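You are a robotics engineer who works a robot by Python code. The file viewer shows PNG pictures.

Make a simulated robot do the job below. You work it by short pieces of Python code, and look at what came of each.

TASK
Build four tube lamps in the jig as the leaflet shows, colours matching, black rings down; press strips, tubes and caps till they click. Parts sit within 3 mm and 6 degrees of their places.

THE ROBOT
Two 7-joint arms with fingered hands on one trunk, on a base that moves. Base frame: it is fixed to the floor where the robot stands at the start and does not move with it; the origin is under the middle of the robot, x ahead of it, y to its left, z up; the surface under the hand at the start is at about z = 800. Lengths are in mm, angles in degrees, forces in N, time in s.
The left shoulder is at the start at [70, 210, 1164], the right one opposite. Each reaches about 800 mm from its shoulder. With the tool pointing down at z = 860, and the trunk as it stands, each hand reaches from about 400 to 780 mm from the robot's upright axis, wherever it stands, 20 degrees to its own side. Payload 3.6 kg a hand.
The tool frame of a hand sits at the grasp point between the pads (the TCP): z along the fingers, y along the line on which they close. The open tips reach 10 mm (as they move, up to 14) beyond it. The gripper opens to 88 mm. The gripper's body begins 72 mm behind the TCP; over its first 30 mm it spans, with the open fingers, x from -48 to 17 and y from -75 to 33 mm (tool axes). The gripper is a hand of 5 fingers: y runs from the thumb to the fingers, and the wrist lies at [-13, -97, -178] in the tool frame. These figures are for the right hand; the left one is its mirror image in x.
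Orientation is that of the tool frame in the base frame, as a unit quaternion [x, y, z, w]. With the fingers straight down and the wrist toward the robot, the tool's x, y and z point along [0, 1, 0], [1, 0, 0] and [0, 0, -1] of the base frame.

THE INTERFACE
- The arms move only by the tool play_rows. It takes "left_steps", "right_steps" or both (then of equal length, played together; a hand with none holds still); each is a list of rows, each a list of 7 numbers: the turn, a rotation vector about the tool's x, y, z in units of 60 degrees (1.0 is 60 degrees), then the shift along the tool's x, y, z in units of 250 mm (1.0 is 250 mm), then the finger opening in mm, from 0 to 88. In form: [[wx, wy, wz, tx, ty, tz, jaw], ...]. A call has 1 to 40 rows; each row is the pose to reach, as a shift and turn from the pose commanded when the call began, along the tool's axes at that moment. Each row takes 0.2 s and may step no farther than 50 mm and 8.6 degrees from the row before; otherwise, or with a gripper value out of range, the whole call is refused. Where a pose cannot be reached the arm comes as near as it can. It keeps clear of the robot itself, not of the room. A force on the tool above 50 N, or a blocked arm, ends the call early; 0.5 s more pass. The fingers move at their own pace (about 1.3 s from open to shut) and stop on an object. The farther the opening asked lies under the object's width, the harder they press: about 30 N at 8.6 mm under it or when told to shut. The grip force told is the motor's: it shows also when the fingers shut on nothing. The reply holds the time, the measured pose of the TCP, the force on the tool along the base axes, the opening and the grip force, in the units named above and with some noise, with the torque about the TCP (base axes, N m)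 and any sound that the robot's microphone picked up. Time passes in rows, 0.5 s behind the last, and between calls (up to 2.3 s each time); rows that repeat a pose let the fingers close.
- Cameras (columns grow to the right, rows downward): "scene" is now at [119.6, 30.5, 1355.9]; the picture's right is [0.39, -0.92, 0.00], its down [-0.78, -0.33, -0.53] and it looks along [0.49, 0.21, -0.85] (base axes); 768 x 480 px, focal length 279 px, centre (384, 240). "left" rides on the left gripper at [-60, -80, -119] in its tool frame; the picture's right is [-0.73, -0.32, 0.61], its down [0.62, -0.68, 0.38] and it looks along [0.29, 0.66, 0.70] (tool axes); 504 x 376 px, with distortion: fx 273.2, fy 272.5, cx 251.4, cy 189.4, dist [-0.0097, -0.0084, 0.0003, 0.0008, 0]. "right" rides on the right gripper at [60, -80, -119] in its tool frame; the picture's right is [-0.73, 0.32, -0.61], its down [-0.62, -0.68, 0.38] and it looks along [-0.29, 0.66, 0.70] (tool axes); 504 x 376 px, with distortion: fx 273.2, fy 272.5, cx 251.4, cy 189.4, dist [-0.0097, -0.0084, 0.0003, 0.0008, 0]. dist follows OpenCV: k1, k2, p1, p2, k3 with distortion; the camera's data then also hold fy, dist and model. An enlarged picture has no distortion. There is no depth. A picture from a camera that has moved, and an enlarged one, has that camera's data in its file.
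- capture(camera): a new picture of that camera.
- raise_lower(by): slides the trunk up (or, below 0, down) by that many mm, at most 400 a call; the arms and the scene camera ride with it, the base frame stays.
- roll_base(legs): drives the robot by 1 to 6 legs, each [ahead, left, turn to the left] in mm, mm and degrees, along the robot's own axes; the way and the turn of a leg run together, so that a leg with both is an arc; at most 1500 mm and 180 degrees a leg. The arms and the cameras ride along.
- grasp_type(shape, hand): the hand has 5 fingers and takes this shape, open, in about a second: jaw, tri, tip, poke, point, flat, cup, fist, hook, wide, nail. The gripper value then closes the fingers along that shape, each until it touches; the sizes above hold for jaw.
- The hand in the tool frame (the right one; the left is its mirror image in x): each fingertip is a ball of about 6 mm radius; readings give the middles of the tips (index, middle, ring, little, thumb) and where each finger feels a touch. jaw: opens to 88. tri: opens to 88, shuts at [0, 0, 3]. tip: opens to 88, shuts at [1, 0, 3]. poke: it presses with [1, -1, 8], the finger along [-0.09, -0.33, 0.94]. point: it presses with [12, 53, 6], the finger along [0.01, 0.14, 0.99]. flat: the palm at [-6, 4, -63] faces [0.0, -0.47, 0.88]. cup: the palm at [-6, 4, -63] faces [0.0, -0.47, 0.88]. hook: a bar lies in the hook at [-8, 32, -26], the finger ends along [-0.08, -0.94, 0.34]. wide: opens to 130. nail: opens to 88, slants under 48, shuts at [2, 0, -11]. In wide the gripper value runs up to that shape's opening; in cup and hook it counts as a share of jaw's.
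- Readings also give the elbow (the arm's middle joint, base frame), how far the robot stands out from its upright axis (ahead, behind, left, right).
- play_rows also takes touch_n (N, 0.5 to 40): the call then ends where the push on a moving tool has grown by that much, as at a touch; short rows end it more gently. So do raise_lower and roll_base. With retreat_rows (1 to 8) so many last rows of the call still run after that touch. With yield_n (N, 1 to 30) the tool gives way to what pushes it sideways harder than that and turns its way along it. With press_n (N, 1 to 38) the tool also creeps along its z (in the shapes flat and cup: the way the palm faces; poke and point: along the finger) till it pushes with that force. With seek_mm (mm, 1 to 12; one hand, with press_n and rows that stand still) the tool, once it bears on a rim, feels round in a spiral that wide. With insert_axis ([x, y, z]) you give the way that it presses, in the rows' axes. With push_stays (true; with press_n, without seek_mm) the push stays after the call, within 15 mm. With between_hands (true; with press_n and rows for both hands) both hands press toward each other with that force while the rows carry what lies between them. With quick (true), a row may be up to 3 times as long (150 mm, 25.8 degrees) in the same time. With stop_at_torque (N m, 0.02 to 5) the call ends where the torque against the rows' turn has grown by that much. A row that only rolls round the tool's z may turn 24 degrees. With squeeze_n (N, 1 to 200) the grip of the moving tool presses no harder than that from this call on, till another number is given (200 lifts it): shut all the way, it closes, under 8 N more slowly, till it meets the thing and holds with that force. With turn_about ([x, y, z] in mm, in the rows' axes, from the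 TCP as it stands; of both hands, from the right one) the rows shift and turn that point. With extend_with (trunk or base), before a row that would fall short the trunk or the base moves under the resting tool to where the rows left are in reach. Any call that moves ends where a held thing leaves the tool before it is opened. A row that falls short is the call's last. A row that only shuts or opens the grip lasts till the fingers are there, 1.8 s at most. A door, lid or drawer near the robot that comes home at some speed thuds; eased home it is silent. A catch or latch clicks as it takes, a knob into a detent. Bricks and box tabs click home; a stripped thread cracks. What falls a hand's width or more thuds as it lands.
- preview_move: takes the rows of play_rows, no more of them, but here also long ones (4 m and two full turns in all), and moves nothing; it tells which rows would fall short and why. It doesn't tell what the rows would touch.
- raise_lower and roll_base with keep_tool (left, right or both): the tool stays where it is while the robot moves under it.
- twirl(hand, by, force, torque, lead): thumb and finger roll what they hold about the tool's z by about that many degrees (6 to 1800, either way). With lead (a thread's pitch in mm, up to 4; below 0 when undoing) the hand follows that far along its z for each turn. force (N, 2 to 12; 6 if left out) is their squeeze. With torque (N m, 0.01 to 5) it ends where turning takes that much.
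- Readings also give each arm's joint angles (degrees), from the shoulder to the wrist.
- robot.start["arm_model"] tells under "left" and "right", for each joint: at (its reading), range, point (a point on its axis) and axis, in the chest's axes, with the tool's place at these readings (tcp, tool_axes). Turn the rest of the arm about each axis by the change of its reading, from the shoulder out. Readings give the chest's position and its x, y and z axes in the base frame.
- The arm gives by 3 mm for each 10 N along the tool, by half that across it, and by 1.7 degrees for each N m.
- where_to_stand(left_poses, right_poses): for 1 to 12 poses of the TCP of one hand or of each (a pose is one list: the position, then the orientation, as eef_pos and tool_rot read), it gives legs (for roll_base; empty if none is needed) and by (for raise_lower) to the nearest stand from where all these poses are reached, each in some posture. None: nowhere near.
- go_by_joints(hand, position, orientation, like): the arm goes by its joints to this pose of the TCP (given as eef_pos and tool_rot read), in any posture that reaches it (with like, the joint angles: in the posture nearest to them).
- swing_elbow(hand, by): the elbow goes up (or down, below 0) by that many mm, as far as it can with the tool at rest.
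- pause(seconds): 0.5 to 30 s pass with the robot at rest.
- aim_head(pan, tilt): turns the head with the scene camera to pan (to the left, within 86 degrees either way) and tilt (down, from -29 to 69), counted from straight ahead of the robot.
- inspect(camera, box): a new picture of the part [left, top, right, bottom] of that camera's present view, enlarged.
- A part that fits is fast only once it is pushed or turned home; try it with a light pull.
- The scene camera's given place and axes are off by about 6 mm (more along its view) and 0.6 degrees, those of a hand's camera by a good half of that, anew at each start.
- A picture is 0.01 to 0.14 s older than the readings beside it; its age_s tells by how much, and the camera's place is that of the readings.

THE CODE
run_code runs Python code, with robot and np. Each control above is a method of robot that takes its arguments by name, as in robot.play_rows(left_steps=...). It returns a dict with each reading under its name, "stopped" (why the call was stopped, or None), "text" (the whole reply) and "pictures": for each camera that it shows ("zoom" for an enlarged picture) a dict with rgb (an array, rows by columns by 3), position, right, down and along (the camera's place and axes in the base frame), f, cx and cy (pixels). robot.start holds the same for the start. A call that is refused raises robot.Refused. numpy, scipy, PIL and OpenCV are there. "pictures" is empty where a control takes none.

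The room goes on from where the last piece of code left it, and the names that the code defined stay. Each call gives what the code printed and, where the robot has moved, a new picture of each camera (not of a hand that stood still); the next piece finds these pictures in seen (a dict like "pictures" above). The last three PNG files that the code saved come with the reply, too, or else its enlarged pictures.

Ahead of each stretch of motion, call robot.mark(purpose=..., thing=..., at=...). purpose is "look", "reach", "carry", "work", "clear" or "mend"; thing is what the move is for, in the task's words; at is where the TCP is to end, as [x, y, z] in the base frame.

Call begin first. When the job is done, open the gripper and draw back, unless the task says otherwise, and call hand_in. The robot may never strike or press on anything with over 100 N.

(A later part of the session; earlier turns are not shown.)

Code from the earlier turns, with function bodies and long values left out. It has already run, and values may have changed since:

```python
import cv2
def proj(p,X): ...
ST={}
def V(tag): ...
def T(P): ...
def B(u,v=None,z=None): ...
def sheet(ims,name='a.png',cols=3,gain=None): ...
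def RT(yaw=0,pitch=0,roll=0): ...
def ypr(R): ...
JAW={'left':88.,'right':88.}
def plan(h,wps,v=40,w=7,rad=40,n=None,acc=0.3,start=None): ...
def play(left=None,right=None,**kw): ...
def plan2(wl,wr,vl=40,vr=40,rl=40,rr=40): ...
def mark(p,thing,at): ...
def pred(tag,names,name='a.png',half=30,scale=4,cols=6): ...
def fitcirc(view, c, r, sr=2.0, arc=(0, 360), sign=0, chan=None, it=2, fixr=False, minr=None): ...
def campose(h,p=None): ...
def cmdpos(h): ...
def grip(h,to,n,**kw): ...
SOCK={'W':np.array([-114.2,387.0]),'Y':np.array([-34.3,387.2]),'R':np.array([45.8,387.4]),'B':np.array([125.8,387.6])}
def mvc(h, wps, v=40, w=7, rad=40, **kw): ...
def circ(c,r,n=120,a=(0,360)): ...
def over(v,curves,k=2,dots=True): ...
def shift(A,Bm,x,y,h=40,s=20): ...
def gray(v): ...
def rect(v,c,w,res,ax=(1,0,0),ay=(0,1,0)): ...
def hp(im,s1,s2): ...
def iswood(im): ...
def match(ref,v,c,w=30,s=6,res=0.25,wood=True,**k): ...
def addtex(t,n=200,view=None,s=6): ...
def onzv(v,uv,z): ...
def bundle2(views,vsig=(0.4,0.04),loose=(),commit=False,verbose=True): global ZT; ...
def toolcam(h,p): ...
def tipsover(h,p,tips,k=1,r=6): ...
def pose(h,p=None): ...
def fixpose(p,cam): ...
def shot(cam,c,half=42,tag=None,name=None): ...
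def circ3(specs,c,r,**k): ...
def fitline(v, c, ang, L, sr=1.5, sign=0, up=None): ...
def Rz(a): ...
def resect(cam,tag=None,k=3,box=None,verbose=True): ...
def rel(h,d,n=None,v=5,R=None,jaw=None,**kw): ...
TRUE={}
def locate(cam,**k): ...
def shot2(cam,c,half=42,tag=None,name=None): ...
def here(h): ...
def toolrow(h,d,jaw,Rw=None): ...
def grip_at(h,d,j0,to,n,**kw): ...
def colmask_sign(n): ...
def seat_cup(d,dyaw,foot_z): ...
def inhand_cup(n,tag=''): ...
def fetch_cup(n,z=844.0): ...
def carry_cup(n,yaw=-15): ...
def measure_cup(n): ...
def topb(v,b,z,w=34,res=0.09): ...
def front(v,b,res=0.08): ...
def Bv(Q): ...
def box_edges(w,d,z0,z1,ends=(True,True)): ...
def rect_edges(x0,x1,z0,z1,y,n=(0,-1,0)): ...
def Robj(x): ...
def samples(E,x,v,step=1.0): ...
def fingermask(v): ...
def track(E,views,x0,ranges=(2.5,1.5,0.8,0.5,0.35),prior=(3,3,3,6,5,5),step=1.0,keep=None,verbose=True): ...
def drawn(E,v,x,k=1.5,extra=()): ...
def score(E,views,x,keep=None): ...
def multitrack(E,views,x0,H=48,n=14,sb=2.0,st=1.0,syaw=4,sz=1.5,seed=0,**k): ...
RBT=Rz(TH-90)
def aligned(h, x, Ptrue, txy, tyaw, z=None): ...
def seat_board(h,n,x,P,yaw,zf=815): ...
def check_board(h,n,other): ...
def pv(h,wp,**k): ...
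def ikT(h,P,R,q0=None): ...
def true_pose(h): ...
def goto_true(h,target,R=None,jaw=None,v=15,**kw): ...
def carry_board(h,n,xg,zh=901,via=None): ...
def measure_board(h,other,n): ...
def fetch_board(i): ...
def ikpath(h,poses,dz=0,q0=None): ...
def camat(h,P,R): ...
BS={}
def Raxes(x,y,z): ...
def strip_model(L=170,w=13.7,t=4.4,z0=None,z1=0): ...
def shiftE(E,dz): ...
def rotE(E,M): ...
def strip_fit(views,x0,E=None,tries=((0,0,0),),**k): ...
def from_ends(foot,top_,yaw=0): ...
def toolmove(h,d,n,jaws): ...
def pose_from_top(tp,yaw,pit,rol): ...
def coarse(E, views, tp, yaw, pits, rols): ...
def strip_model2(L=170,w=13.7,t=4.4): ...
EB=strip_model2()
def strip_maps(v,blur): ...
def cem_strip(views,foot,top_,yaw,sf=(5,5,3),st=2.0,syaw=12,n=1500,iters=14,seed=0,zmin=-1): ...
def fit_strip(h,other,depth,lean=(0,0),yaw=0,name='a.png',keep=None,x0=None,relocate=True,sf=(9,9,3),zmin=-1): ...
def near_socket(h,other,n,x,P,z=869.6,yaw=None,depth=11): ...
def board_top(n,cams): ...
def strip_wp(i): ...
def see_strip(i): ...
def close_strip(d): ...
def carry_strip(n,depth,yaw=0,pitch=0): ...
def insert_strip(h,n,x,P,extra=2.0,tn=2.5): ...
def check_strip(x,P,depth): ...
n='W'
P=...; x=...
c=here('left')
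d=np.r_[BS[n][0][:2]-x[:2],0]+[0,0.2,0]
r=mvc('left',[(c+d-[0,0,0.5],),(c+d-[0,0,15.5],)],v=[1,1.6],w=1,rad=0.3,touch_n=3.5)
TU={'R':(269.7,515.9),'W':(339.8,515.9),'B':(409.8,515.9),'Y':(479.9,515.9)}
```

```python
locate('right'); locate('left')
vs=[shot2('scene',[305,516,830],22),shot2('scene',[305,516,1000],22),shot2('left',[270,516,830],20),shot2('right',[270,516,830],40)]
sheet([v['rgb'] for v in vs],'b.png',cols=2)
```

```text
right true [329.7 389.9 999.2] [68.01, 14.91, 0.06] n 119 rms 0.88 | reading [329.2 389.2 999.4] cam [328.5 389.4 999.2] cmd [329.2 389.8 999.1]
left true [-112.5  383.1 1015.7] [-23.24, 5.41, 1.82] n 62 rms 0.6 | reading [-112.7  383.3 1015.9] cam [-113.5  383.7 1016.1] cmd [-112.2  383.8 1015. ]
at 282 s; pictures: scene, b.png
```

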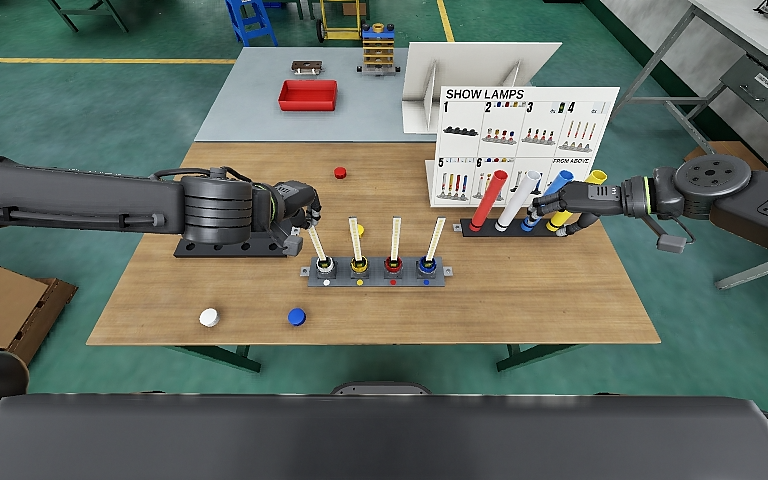

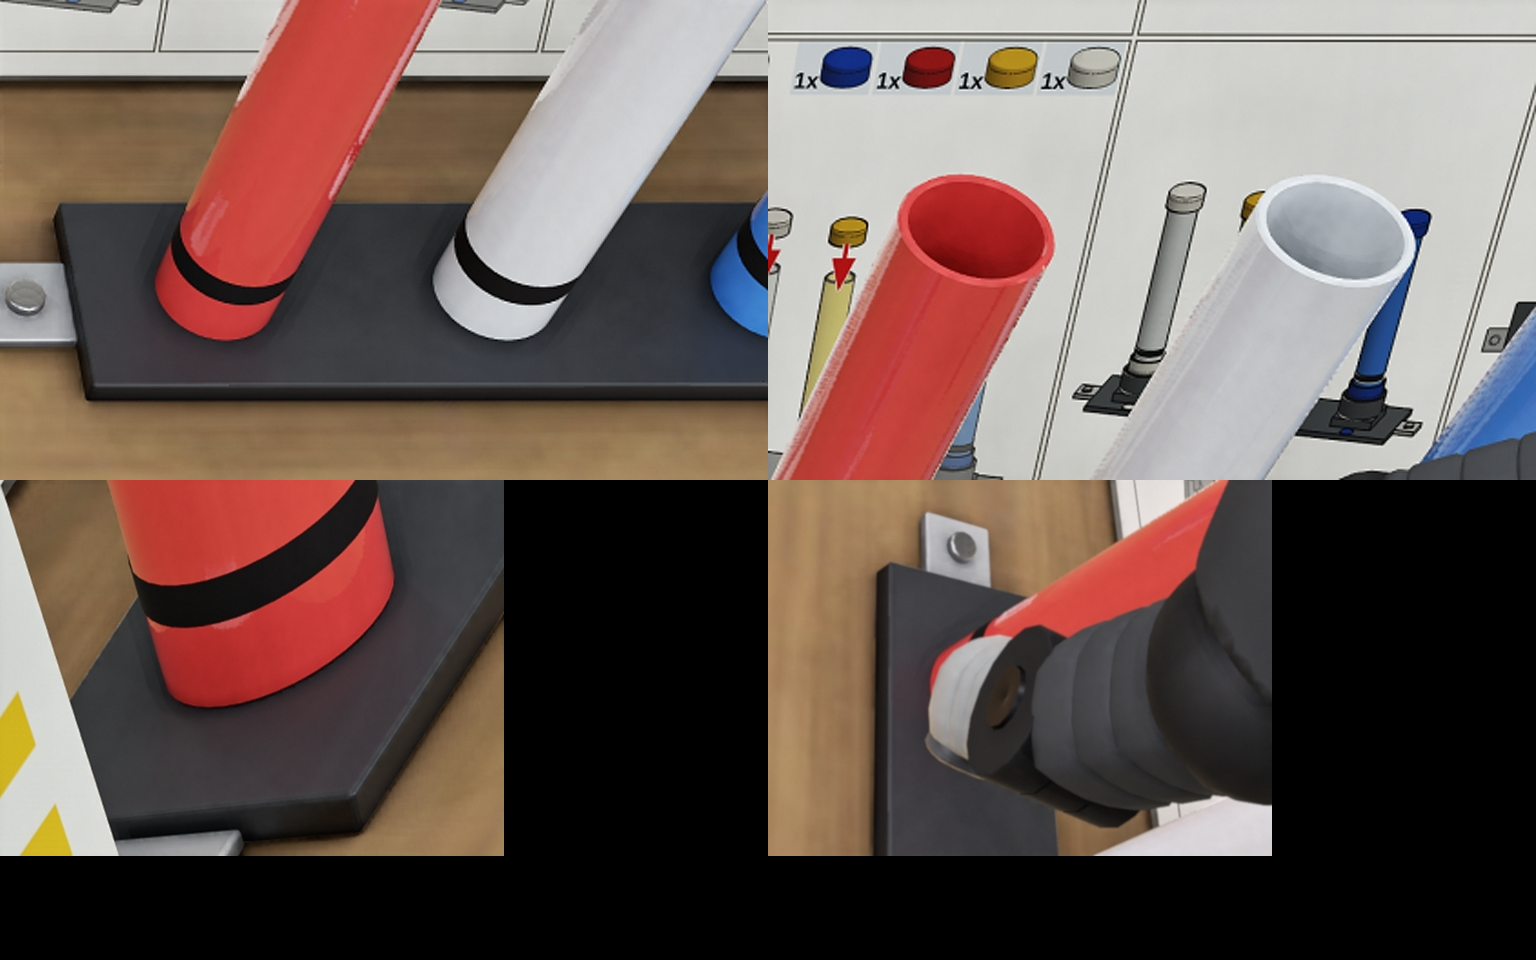

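```python
_samples0=samples if '_samples0' not in globals() else _samples0
def samples(E,x,v,step=1.0):
    if not isinstance(E,dict): return _samples0(E,x,v,step)
    R=Robj(x); cam=R.T@(T(v['position'])-x[:3]); r=E['r']; P=[];D=[]
    an=np.arange(0,2*np.pi,step/r); N=np.c_[np.cos(an),np.sin(an),0*an]; Tn=np.c_[-np.sin(an),np.cos(an),0*an]
    hz=np.r_[cam[:2],0]
    for h,rr,mode in E['circ']:
        p=N*rr+[0,0,h]; w=hz-N*rr; w/=np.linalg.norm(w,axis=1)[:,None]; f=(N*w).sum(1)
        m=f>0.25 if mode=='front' else (f<-0.1 if mode=='back' else f>-2)
        if mode=='all' and cam[2]<h+15: m=f>0.25 if rr>=r-0.1 else f>2
        P.append(p[m]); D.append(Tn[m])
    if E.get('sil'):
        a0=np.arctan2(cam[1],cam[0]); da=np.arccos(r/np.linalg.norm(cam[:2]))
        for a in (a0+da,a0-da):
            hs=np.concatenate([np.arange(h0,h1,step*E.get('ss',1.5)) for h0,h1 in E['sil']])
            P.append(np.c_[0*hs+r*np.cos(a),0*hs+r*np.sin(a),hs]); D.append(np.tile([0,0,1.],(len(hs),1)))
    return np.vstack(P),np.vstack(D)
vl=shot2('left',[270,516,825],24); vsn=shot2('scene',[275,516,825],14)
# height profile on the front of the red tube
for v in (vl,vsn):
    cam=T(v['position']); a=np.arctan2(cam[1]-515.9,cam[0]-269.7)
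    zs=np.arange(800,840,0.1); pr=0
    for da in (-0.3,0,0.3):
        W=np.c_[0*zs+269.7+14.85*np.cos(a+da),0*zs+515.9+14.85*np.sin(a+da),zs]; uv=proj(v,Bv(W)).astype(np.float32)
        pr=pr+cv2.remap(v['rgb'][...,0].astype(np.float32),uv[None,:,0],uv[None,:,1],cv2.INTER_LINEAR)[0]/3
    b=pr>(pr.max()+pr.min())/2; print(zs[1:][b[1:]!=b[:-1]].round(1))
vt=shot2('scene',[270,516,1001],14); vt2=shot2('left',[270,516,1001],20)
print(fitcirc(vt,[269.7,515.9,1001.7],14.85,sr=1.0),fitcirc(vt,[269.7,515.9,1001.7],13.0,sr=1.0))
```

```text
[808.6 824.  831.8]
[809.1 824.3 832.2]
(array([ 269.9,  515.8, 1001.7]), 14.94, 0.05, 0.89) (array([ 269.9,  515.8, 1001.7]), 12.95, 0.05, 1.0)
at 282 s; pictures: 2857_zoom.png, 2859_zoom.png, 2861_zoom.png
```

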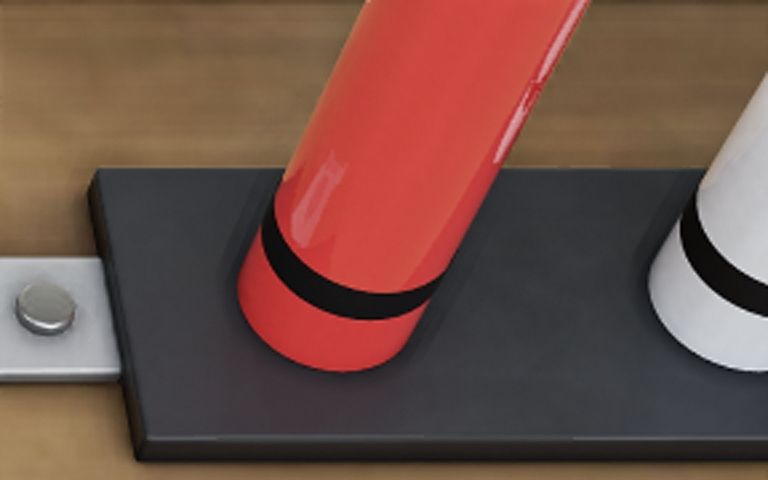

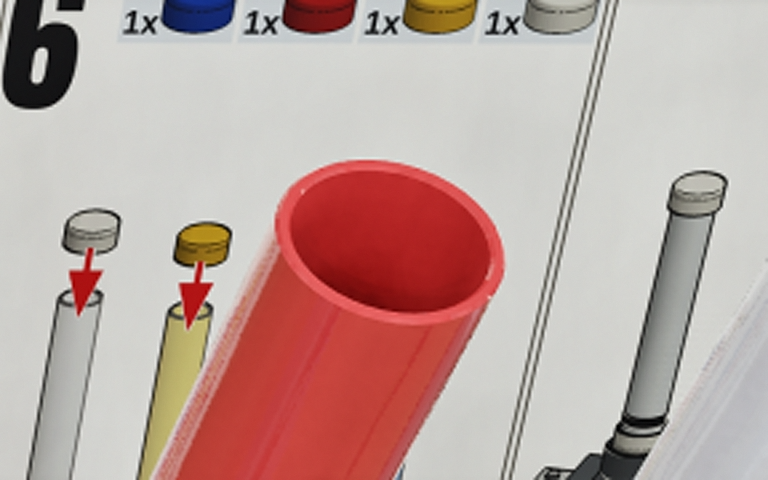

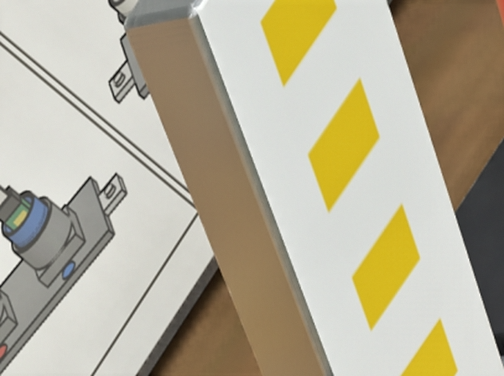

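```python
ET={'r':14.95,'circ':[(0.4,14.9,'front'),(16,15.05,'front'),(24,15.05,'front'),(193.8,14.95,'all'),(193.8,12.95,'all')],'sil':[(2,185)]}
LT=193.8
print(ST['right_fingertips'],JAW)
c=here('left'); mark('clear','LED strip',[-300,390,1010])
play(left=[toolrow('left',[0,0,0],14),toolrow('left',[0,0,0],29),toolrow('left',[0,0,1],29)])
YT=38; n='B'; g=np.r_[TU[n],989]
wl=[([c[0],c[1],1060],None,29),([-220,388,1055],RT(-48,15),40),([-300,390,1010],RT(-68,24),50)]
wr=[([385,465,1042],RT(50,5),50),([*g[:2],1030],RT(YT),50),(g,None,48)]
kl=dict(v=[12,36,30],w=5,rad=[14,50],acc=0.2,start=(cmdpos('left'),pose('left')[1])); kr=dict(v=[26,20,9],w=5,rad=[40,14],acc=0.2,start=(cmdpos('right'),pose('right')[1]))
N=max(len(plan('left',wl,**kl)),len(plan('right',wr,**kr))); L=plan('left',wl,n=N,**kl); Rr=plan('right',wr,n=N,**kr); print(N)
t=robot.preview_move(left_steps=L,right_steps=Rr)['text']; print(t[:400])
if t.startswith('every'):
    mark('reach','blue tube',g); play(left=L,right=Rr)
    locate('right'); locate('left')
    def see_tube(n):
        tp=np.r_[TU[n],1001.8]; a=shot2('right',tp-[0,0,50],95); s=shot2('scene',tp-[0,0,100],45)
        x=track(ET,[a,s],np.r_[TU[n],808,0,0,0],step=1.5,prior=(1,1,0.3,0.01,0.3,0.3)); top=x[:3]+Robj(x)@[0,0,LT]
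        R=TRUE['right'][1][1]; dt=R.T@B(top-true_pose('right')); print('top',top,'in tool',dt,ST['right_fingertips'])
        sheet([drawn(ET,a,x),drawn(ET,s,x,k=1)],cols=2); return dt
    dt=see_tube(n)
```

```text
[[8.1, 30.3, 3.3], [-7.0, 30.3, 2.9], [-20.1, -5.8, -46.6], [-31.4, -6.9, -52.3], [-0.8, -30.9, 2.7]] {'left': 0.0, 'right': 50.0}
left: uvz [-112.5  383.7 1016.1] ypr [-23.21, 5.47, 1.91] F [ 0.8 -0.6 -0.3] M [-0.01, 0.01, 0.0] open 27.6 grip 0.0 q [101.0, 58.0, -117.0, 142.0, 36.0, -61.0, 78.0] elbow [-440.8  223.  1269.8]
t 284.4 stopped None chest [  14.8  -32.3 1245.6] {"left joints allow a turn about the tool's z of": [40.0, -100.0]} 
18
every row is in reach
left fingertips at the last pose, as now bent (base frame): [[248.0, 411.0, 1014.0], [258.0, 422.0, 1015.0], [236.0, 463.0, 1049.0], [240.0, 471.0, 1054.0], [226.0, 444.0, 999.0]]
right fingertips at the last pose, as now bent (base frame): [[643.0, -140.0, 986.0], [657.0, -147.0, 986.0], [652.0, -185.0, 1036.0], [660.0, -190.0, 1041.0], [622.0, -198.0, 986.0]]
left: uvz [-299.7  390.2 1010.1] ypr [-68.12, 24.35, -0.17] F [-0.7 -0.4 -0.2] M [-0.02, 0.01, 0.0] open 49.2 grip 0.1 q [104.0, 89.0, -125.0, 104.0, 154.0, -48.0, -92.0] elbow [-501.7   70.2 1238.4]
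right: uvz [409.3 514.4 987.8] ypr [37.71, 0.07, -0.17] F [-0.6  1.  -0.3] M [-0.01, -0.02, 0.01] open 48.6 grip 0.0 q [102.0, 69.0, -121.0, 83.0, 122.0, -40.0, -41.0] elbow [ 503.9  168.1 1260.7]
t 288.5 stopped None chest [  16.2  -32.3 1246.6] {"left joints allow a turn about the tool's z of": [70.0, -40.0], "right joints allow a turn about the tool's z of": [10.0, -50.0]} 
right true [409.4 514.3 988.4] [37.81, 0.04, -0.08] n 19 rms 0.43 | reading [408.9 514.3 987.9] cam [410.6 514.8 987.4] cmd [409.5 515.8 989.2]
left true [-300.6  389.9 1009.8] [-68.19, 24.29, -0.15] n 164 rms 0.73 | reading [-299.5  390.2 1010.2] cam [-300.3  390.4 1009.8] cmd [-299.2  390.6 1009.1]
pose [410.15, 516.35, 807.42, 0.0, 0.07, 0.01] inliers [(257, 359), (319, 368)]
top [ 410.4  516.3 1001.2] in tool [ -2.    1.  -12.8] [[8.1, 30.3, 3.3], [-7.0, 30.3, 2.9], [-20.1, -5.8, -46.6], [-31.4, -6.9, -52.3], [0.5, -31.2, 3.7]]
at 288 s; pictures: scene, right, left, a.png
```

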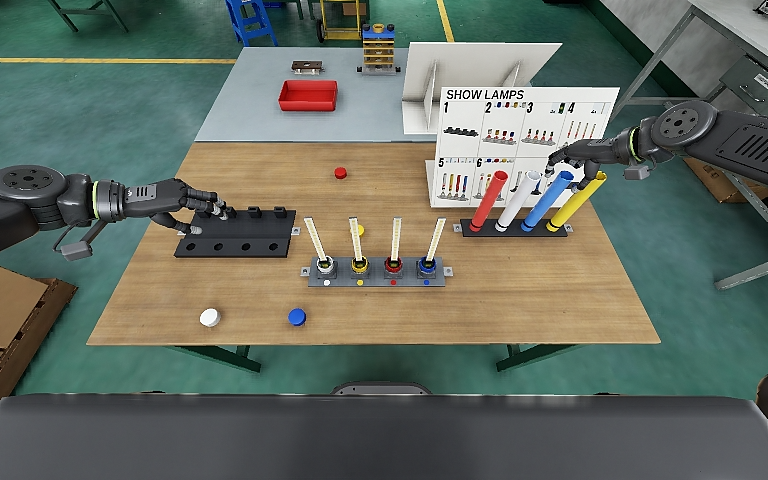

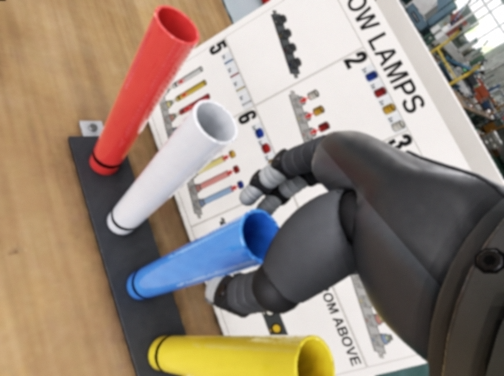

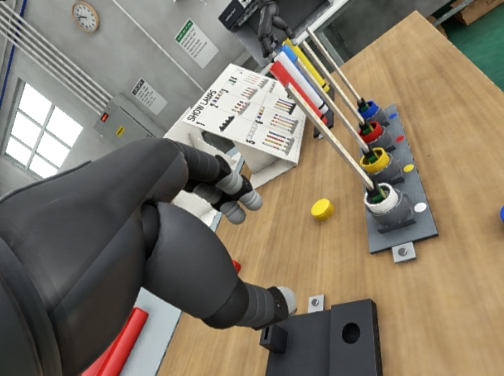

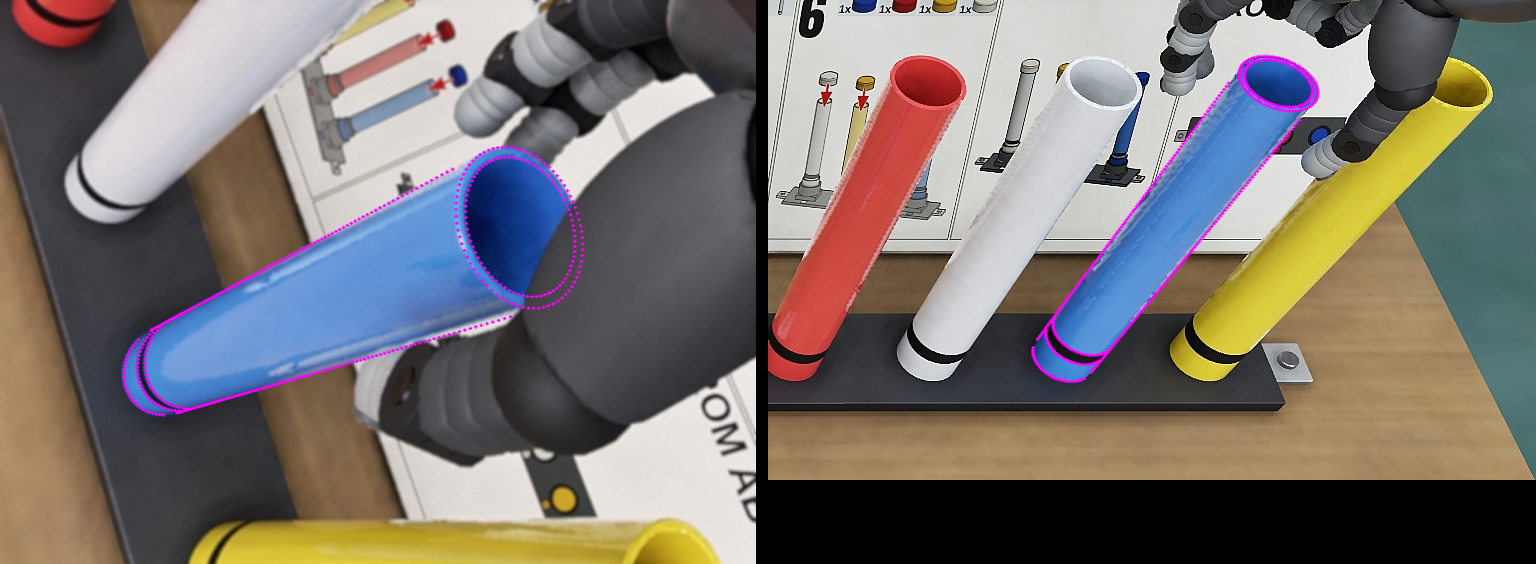

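```python
def close_tube(dt,depth=14,sq=10):
    tp=np.array(ST['right_fingertips']); cx=(tp[0,0]+tp[1,0])/4+tp[4,0]/2
    s=np.array([dt[0]-cx*0.7,dt[1]-0.4,dt[2]+depth])/250; print(s*250)
    row=lambda k,j:[0,0,0,*[float(a) for a in s*k],float(j)]
    play(right=[row(0.6,44),row(1,40),row(1,36),row(1,0)],squeeze_n=sq); print(ST['right_fingertips'],ST.get('right_touch'))
close_tube(dt)
c=here('right'); mark('carry','blue tube',[*SOCK[n][:2],1018])
r=mvc('right',[(c+[0,0,70],)],v=9,w=3)
print(ST['right_fingertips'])
locate('right'); P=true_pose('right')
a=shot2('right',P-[0,0,50],100); s=shot2('scene',P-[0,0,120],55)
x=track(ET,[a,s],np.r_[P+[0,0,14-LT],0,0,0],ranges=(4,2.5,1.5,0.8,0.5),step=1.5,prior=(3,3,2,0.01,3,3)); print('top in tool',TRUE['right'][1][1].T@B(x[:3]+Robj(x)@[0,0,LT]-P))
sheet([drawn(ET,a,x),drawn(ET,s,x,k=1)],cols=2)
```

```text
[-2.4  0.6  1.2]
right: uvz [410.4 516.2 988.1] ypr [37.8, -0.02, -0.28] F [ 0.4 -0.4 -1. ] M [-0.0, -0.01, 0.0] open 27.1 grip 5.0 q [101.0, 68.0, -120.0, 82.0, 122.0, -40.0, -42.0] elbow [ 503.4  168.4 1257.3]
t 290.5 stopped None chest [  16.2  -32.2 1246.6] {'left_mean force': [-0.04, -0.35, -0.22], 'right_mean force': [0.29, -0.14, 0.02], 'right_touch': [[6.3, 13.7, 2.3], [-4.3, 14.0, 2.7], None, None, [0.8, -13.8, 2.1]], "right joints allow a turn about the tool's z of": [20.0, -50.0]} 
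[[7.8, 19.4, 2.7], [-7.8, 18.2, 2.6], [-20.9, -5.7, -47.6], [-30.0, -7.1, -52.9], [-0.3, -18.9, 1.4]] [[6.3, 13.7, 2.3], [-4.3, 14.0, 2.7], None, None, [0.8, -13.8, 2.1]]
right: uvz [ 411.4  518.  1057.3] ypr [37.78, 0.01, -0.18] F [-0.9  0.  -0.5] M [0.01, 0.03, -0.02] open 22.8 grip 7.0 q [113.0, 70.0, -122.0, 84.0, 120.0, -49.0, -36.0] elbow [ 508.2  156.  1279.1]
t 293.3 stopped None chest [  16.2  -31.6 1242.7] {'right_touch': [[4.9, 13.5, 3.1], [-4.5, 12.9, 3.0], None, None, [0.6, -15.3, 3.1]], "right joints allow a turn about the tool's z of": [120.0, -40.0]} 
[[6.7, 18.3, 2.4], [-7.1, 16.8, 3.0], [-21.3, -3.3, -54.3], [-30.9, -5.5, -58.3], [-0.3, -19.3, 2.5]]
right true [ 411.4  517.6 1058.2] [37.84, -0.06, -0.06] n 49 rms 0.54 | reading [ 411.4  518.1 1057. ] cam [ 411.2  517.6 1058.2] cmd [ 411.   517.5 1058. ]
pose [412.09, 520.01, 877.55, -0.0, -0.11, 0.34] inliers [(172, 359), (221, 368)]
top in tool [ -1.1   0.7 -13.2]
at 293 s; pictures: scene, right, a.png
```

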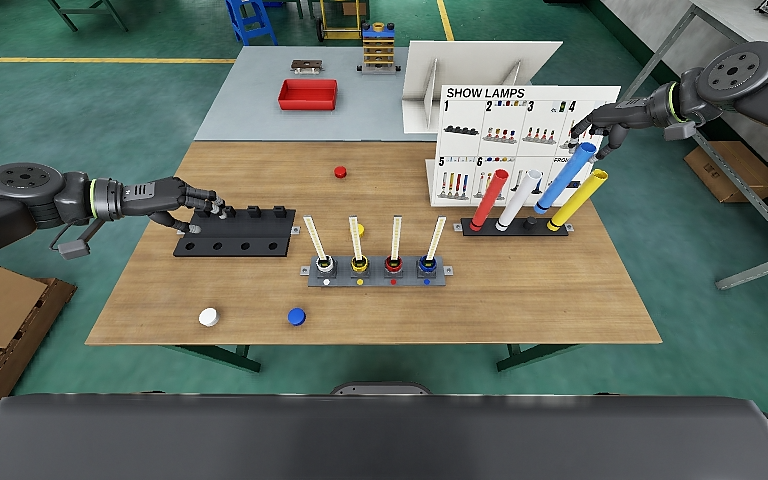

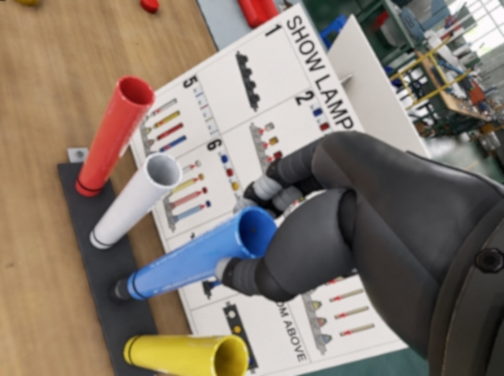

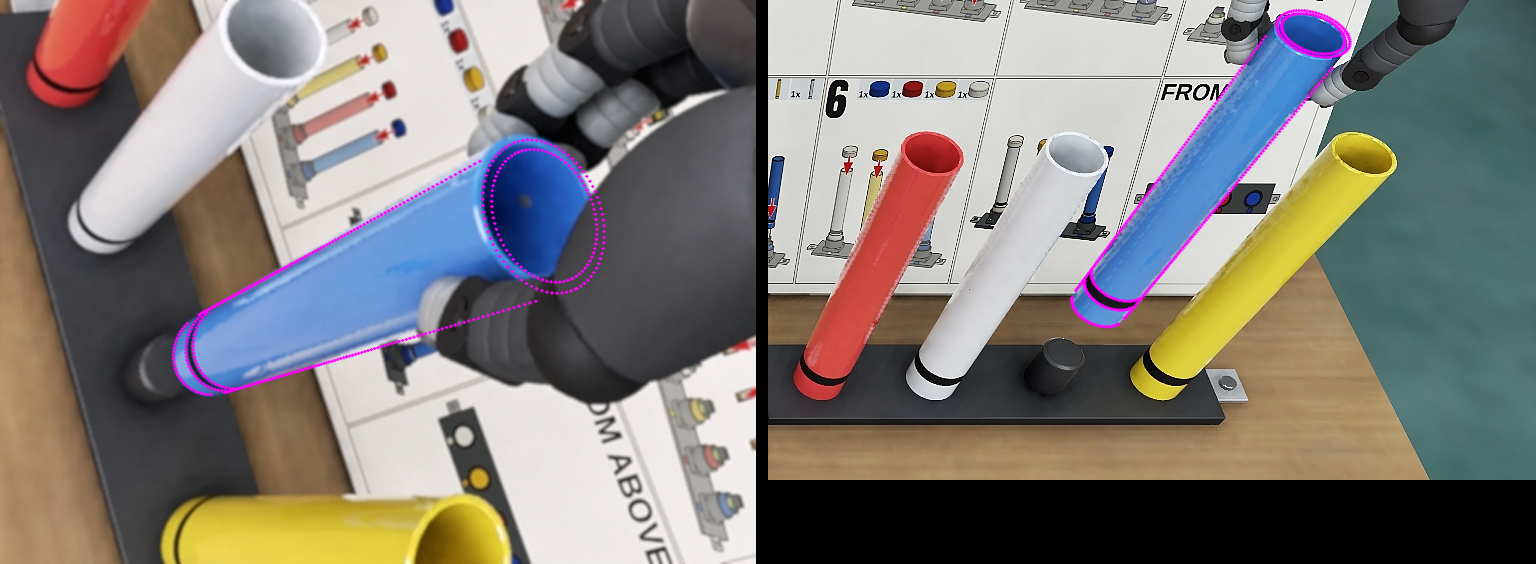

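```python
locate('left')
SP={}; ims=[]
for nn in 'WYRB':
    c=np.r_[BS[nn][0][:2],945]; a=shot2('left',c,62 if nn in 'WY' else 48); s=shot2('scene',c,32)
    x0=np.r_[BS[nn][0][:2],857.2,BS[nn][1],0,0]
    xs=track(EB,[a,s],x0,ranges=(2.5,1.5,0.8,0.5,0.35),step=1.2,prior=(0.3,0.3,0.5,2,2,2),keep=lambda vi,Pp,W:W[:,2]>871)
    SP[nn]=(xs,xs[:3]+Robj(xs)@[0,0,170]); print(nn,SP[nn][1]); ims+= [drawn(EB,a,xs,k=1),drawn(EB,s,xs,k=0.66)]
sheet(ims,'b.png',cols=4)
def carry_tube(n,x,P,zf=1036,via=None):
    t1,R1=aligned('right',x,P,SP[n][1][:2]*0.5+0.5*SOCK[n][:2],x[3],z=zf); c=here('right'); print(t1,ypr(R1))
    wp=[([c[0],c[1]-4,1105],),([c[0]-25,455,1190],),([(c[0]+t1[0])/2,412,t1[2]+12],R1),([t1[0],t1[1],t1[2]+12],),(t1,)]
    rows=plan('right',wp,v=[20,28,32,28,7],w=4,rad=[30,50,50,10],acc=0.15,start=(cmdpos('right'),pose('right')[1])); print(len(rows))
    t=robot.preview_move(right_steps=rows)['text']; print(t[:100]); return rows if t.startswith('every') else None
rows=carry_tube(n,x,P)
```

```text
left true [-300.8  390.1 1009.7] [-68.18, 24.22, -0.14] n 152 rms 0.71 | reading [-299.7  390.4 1010.1] cam [-300.4  390.6 1009.7] cmd [-299.3  390.6 1009.1]
pose [-114.79, 386.33, 857.35, 1.88, -0.04, -0.09] inliers [(551, 660), (634, 660)]
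W [-114.9  386.6 1027.3]
pose [-34.18, 385.84, 857.33, 3.15, -0.06, -0.09] inliers [(479, 660), (499, 524)]
Y [ -34.4  386.1 1027.3]
pose [45.66, 386.46, 857.34, -3.36, -0.05, -0.1] inliers [(565, 660), (486, 524)]
R [  45.5  386.8 1027.3]
pose [124.89, 385.87, 857.29, -2.13, -0.0, -0.05] inliers [(537, 646), (546, 660)]
B [ 124.9  386.  1027.3]
[ 124.6  385.3 1215.8] [37.8 -0.2  0.1]
21
every row is in reach
right fingertips at the last pose, as now bent (base frame): [[405.0, 57.0, 12
at 293 s; pictures: scene
```

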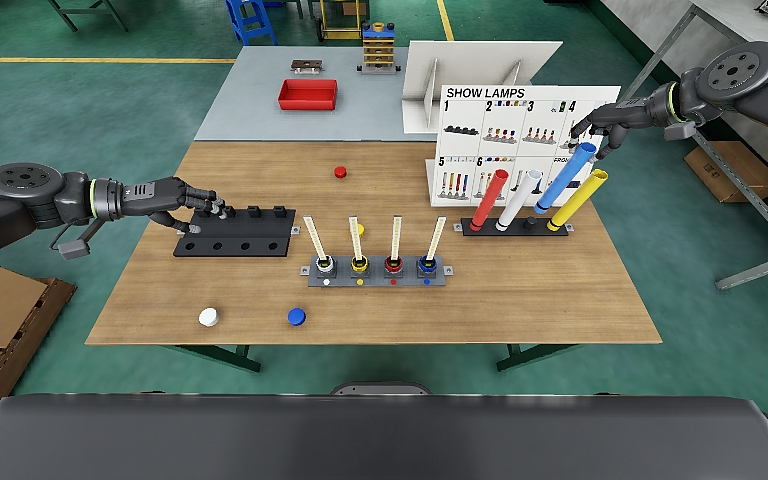

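```python
r=play(right=rows); print(ST['right_fingertips'])
def fit_tube(xp,Pp,Rp,name='a.png',keep=None,E=None,cams=('right','left','scene'),relocate=True):
    # xp,Pp,Rp: last fit and the hand's true pose then
    E=E or ET
    if relocate: locate('right'); locate('left',verbose=False)
    P=true_pose('right'); R=TRUE['right'][1][1] if TRUE['right'][1] else pose('right')[1]; D=RBT.T@R@Rp.T@RBT
    f0=P+D@(xp[:3]-Pp); ax=D@Robj(xp)@[0,0,1]; x0=np.r_[f0,0,np.degrees(np.arcsin(ax[0])),-np.degrees(np.arcsin(ax[1]))]
    hw={'right':(100,34),'left':(60,22),'scene':(50,20)}
    mid={'right':135,'left':95,'scene':95}
    v1=[shot2(c,f0+mid[c]*ax,hw[c][0]) for c in cams]; v2=[shot2(c,f0+8*ax,hw[c][1]) for c in cams]
    x=track(E,v1,x0,ranges=(4,2.5,1.5,0.8),step=1.5,prior=(3,3,2,0.01,3,3),keep=keep,verbose=False)
    x=track(E,v1+v2,x,ranges=(0.8,0.5,0.35),step=1.0,prior=(3,3,2,0.01,3,3),keep=keep)
    print('pred',x0.round(1),'top in tool',R.T@B(x[:3]+Robj(x)@[0,0,LT]-P))
    sheet([drawn(E,v,x,k=0.66 if v['cam']=='scene' else 1) for v in v1+v2],name,cols=len(cams))
    return x,P,R
Rp=RT(37.84,-0.06,-0.06)
x,P,Rp=fit_tube(x,P,Rp)
```

```text
right: uvz [ 125.6  384.6 1216.3] ypr [38.12, -0.16, 0.21] F [ 0.1 -0.3  0.3] M [0.01, 0.01, 0.0] open 23.2 grip 6.8 q [137.0, 53.0, -111.0, 127.0, 101.0, -57.0, 36.0] elbow [ 457.2  181.2 1387.7]
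t 298.8 stopped None chest [  14.8  -31.9 1247.6] {'right_touch': [[4.7, 14.0, 2.9], [-5.2, 14.9, 3.5], None, None, [1.3, -13.8, 2.3]], "right joints allow a turn about the tool's z of": [120.0, -90.0]} 
[[8.3, 18.5, 3.3], [-7.1, 16.8, 3.0], [-21.3, -3.3, -54.3], [-30.9, -5.5, -58.3], [0.5, -18.9, 2.1]]
right true [ 125.4  384.7 1216.5] [38.18, -0.17, 0.3] n 97 rms 0.74 | reading [ 125.7  384.4 1216.2] cam [ 125.5  385.5 1216.7] cmd [ 125.4  384.4 1216.4]
pose [125.24, 383.78, 1036.06, -0.0, -0.35, -0.33] inliers [(428, 537), (135, 396), (276, 546), (159, 537), (137, 396), (160, 546)]
pred [ 125.4  386.2 1035.9    0.     0.1    0. ] top in tool [  1.    0.9 -13.3]
at 299 s; pictures: scene, right, a.png
```

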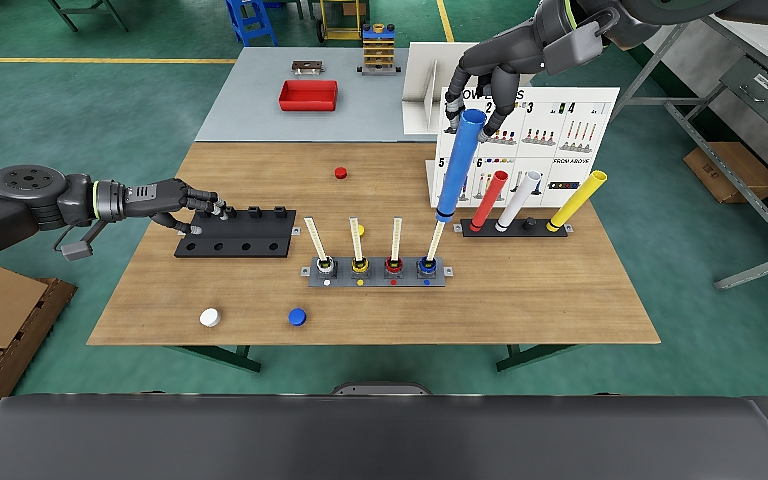

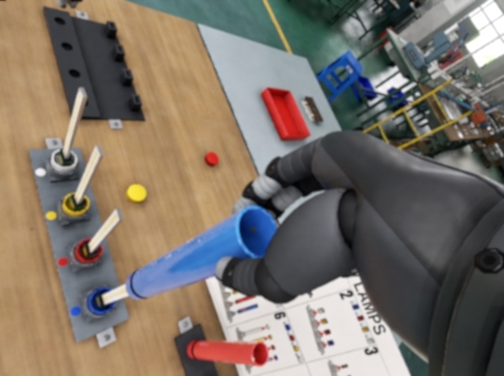

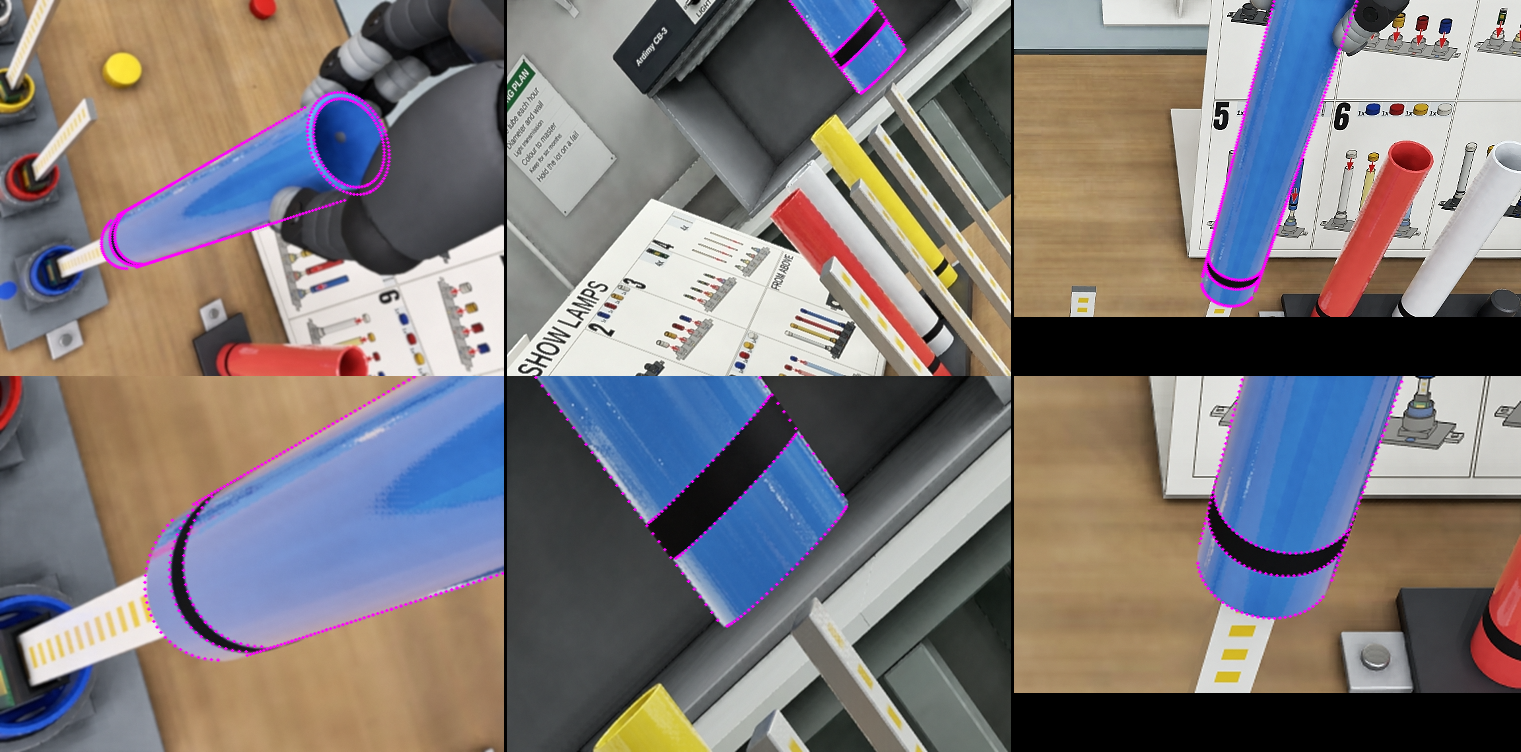

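```python
def slide_tube(n,x,P,zf=871):
    t1,R1=aligned('right',x,P,SOCK[n][:2],x[3],z=1031); t2=t1+[0,0,zf-1031]
    rows=plan('right',[(t1,R1),(t1-[0,0,15],),(t2,)],v=[3,6,13],w=1,rad=1,acc=0.2); print(len(rows))
    r=play(right=rows); print(ST['right_fingertips']); return r
slide_tube(n,x,P)
x,P,Rp=fit_tube(x,P,Rp); print(x[:2]-SOCK[n][:2],x[:2]-BS[n][0][:2])
```

```text
20
right: uvz [ 127.9  387.3 1051. ] ypr [38.1, 0.47, 0.36] F [ 0.9  0.5 -0.1] M [-0.02, -0.06, 0.01] open 23.2 grip 7.5 q [117.0, 53.0, -124.0, 135.0, 61.0, -44.0, 56.0] elbow [ 461.1  223.  1325.2]
t 303.1 stopped None chest [  14.8  -31.7 1247.7] {'right_touch': [[5.1, 14.7, 3.1], [-5.3, 13.9, 2.8], None, None, [1.0, -14.0, 2.9]], "right joints allow a turn about the tool's z of": [150.0, -20.0]} 
[[8.3, 18.5, 3.3], [-7.1, 16.8, 3.0], [-21.3, -3.3, -54.3], [-30.9, -5.5, -58.3], [0.5, -18.9, 2.1]]
right true [ 127.5  387.  1052.3] [38.15, 0.45, 0.42] n 72 rms 0.66 | reading [ 127.9  387.3 1050.7] cam [ 127.9  387.3 1052. ] cmd [ 126.6  385.7 1051.4]
pose [127.02, 387.77, 871.98, -0.0, -0.28, 0.33] inliers [(397, 537), (361, 549), (486, 546), (183, 537), (129, 549), (221, 546)]
pred [125.9 387.3 871.8   0.    0.1   0.1] top in tool [  1.4   0.8 -13.5]
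[1.9 1.3] [1.8 1.4]
at 303 s; pictures: scene, right, a.png
```

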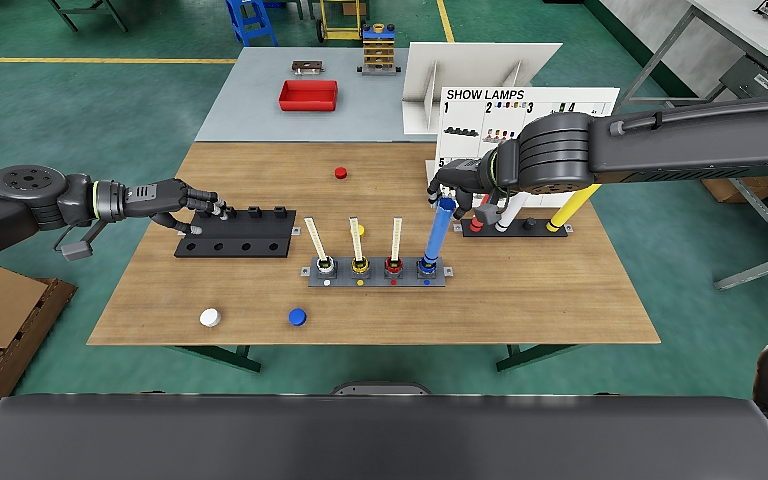

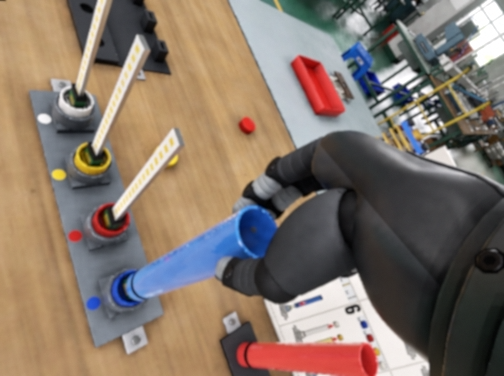

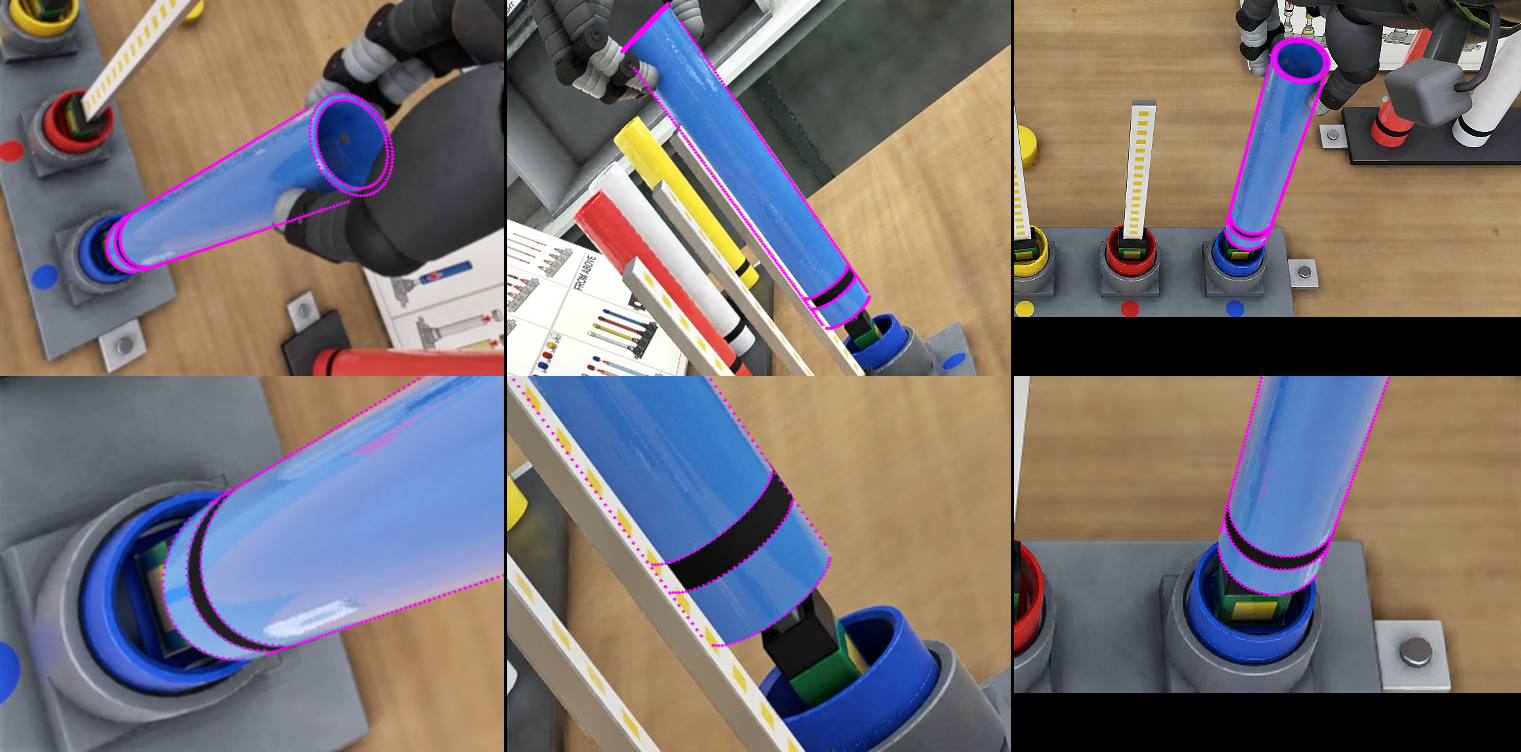

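```python
def ease_tube(n,x,zf,tn=2.5,v=2.5,k=1.0):
    c=here('right'); d=k*np.r_[SOCK[n][:2]-x[:2],0]
    r=mvc('right',[(c+d-[0,0,min(1.5,max(0,x[2]-zf-1))],),(c+d+[0,0,zf-x[2]],)],v=[1.2,v],w=1,rad=0.5,touch_n=tn)
    print(r.get('heard'),ST['right_fingertips']); return r
ease_tube(n,x,854)
x,P,Rp=fit_tube(x,P,Rp); print(x[:2]-SOCK[n][:2],x[2])
```

```text
right: uvz [ 126.4  385.2 1033.3] ypr [38.1, 0.46, 0.36] F [ 1.4 -0.2  0. ] M [0.02, -0.04, -0.03] open 23.2 grip 7.2 q [115.0, 52.0, -126.0, 135.0, 56.0, -43.0, 59.0] elbow [ 455.2  225.7 1313.3]
t 305.9 stopped None chest [  13.7  -32.6 1244.8] {'right_touch': [[5.3, 13.8, 3.1], [-5.4, 13.9, 2.9], None, None, [1.0, -14.0, 2.3]], "right joints allow a turn about the tool's z of": [150.0, -20.0]} 
None [[8.3, 18.5, 3.3], [-7.1, 16.8, 3.0], [-21.3, -3.3, -54.3], [-30.9, -5.5, -58.3], [0.5, -18.9, 2.1]]
right true [ 126.1  385.4 1034.1] [38.13, 0.46, 0.41] n 66 rms 0.68 | reading [ 126.5  384.9 1033.5] cam [ 126.3  385.9 1032.5] cmd [ 124.5  384.4 1033.4]
pose [125.14, 385.85, 853.86, -0.0, -0.11, 0.24] inliers [(432, 537), (366, 547), (503, 546), (192, 537), (108, 547), (231, 546)]
pred [125.5 386.3 853.8   0.   -0.3   0.3] top in tool [  1.4   0.7 -13.6]
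[ 0.  -0.6] 853.8628955554191
at 306 s; pictures: scene, right, a.png
```

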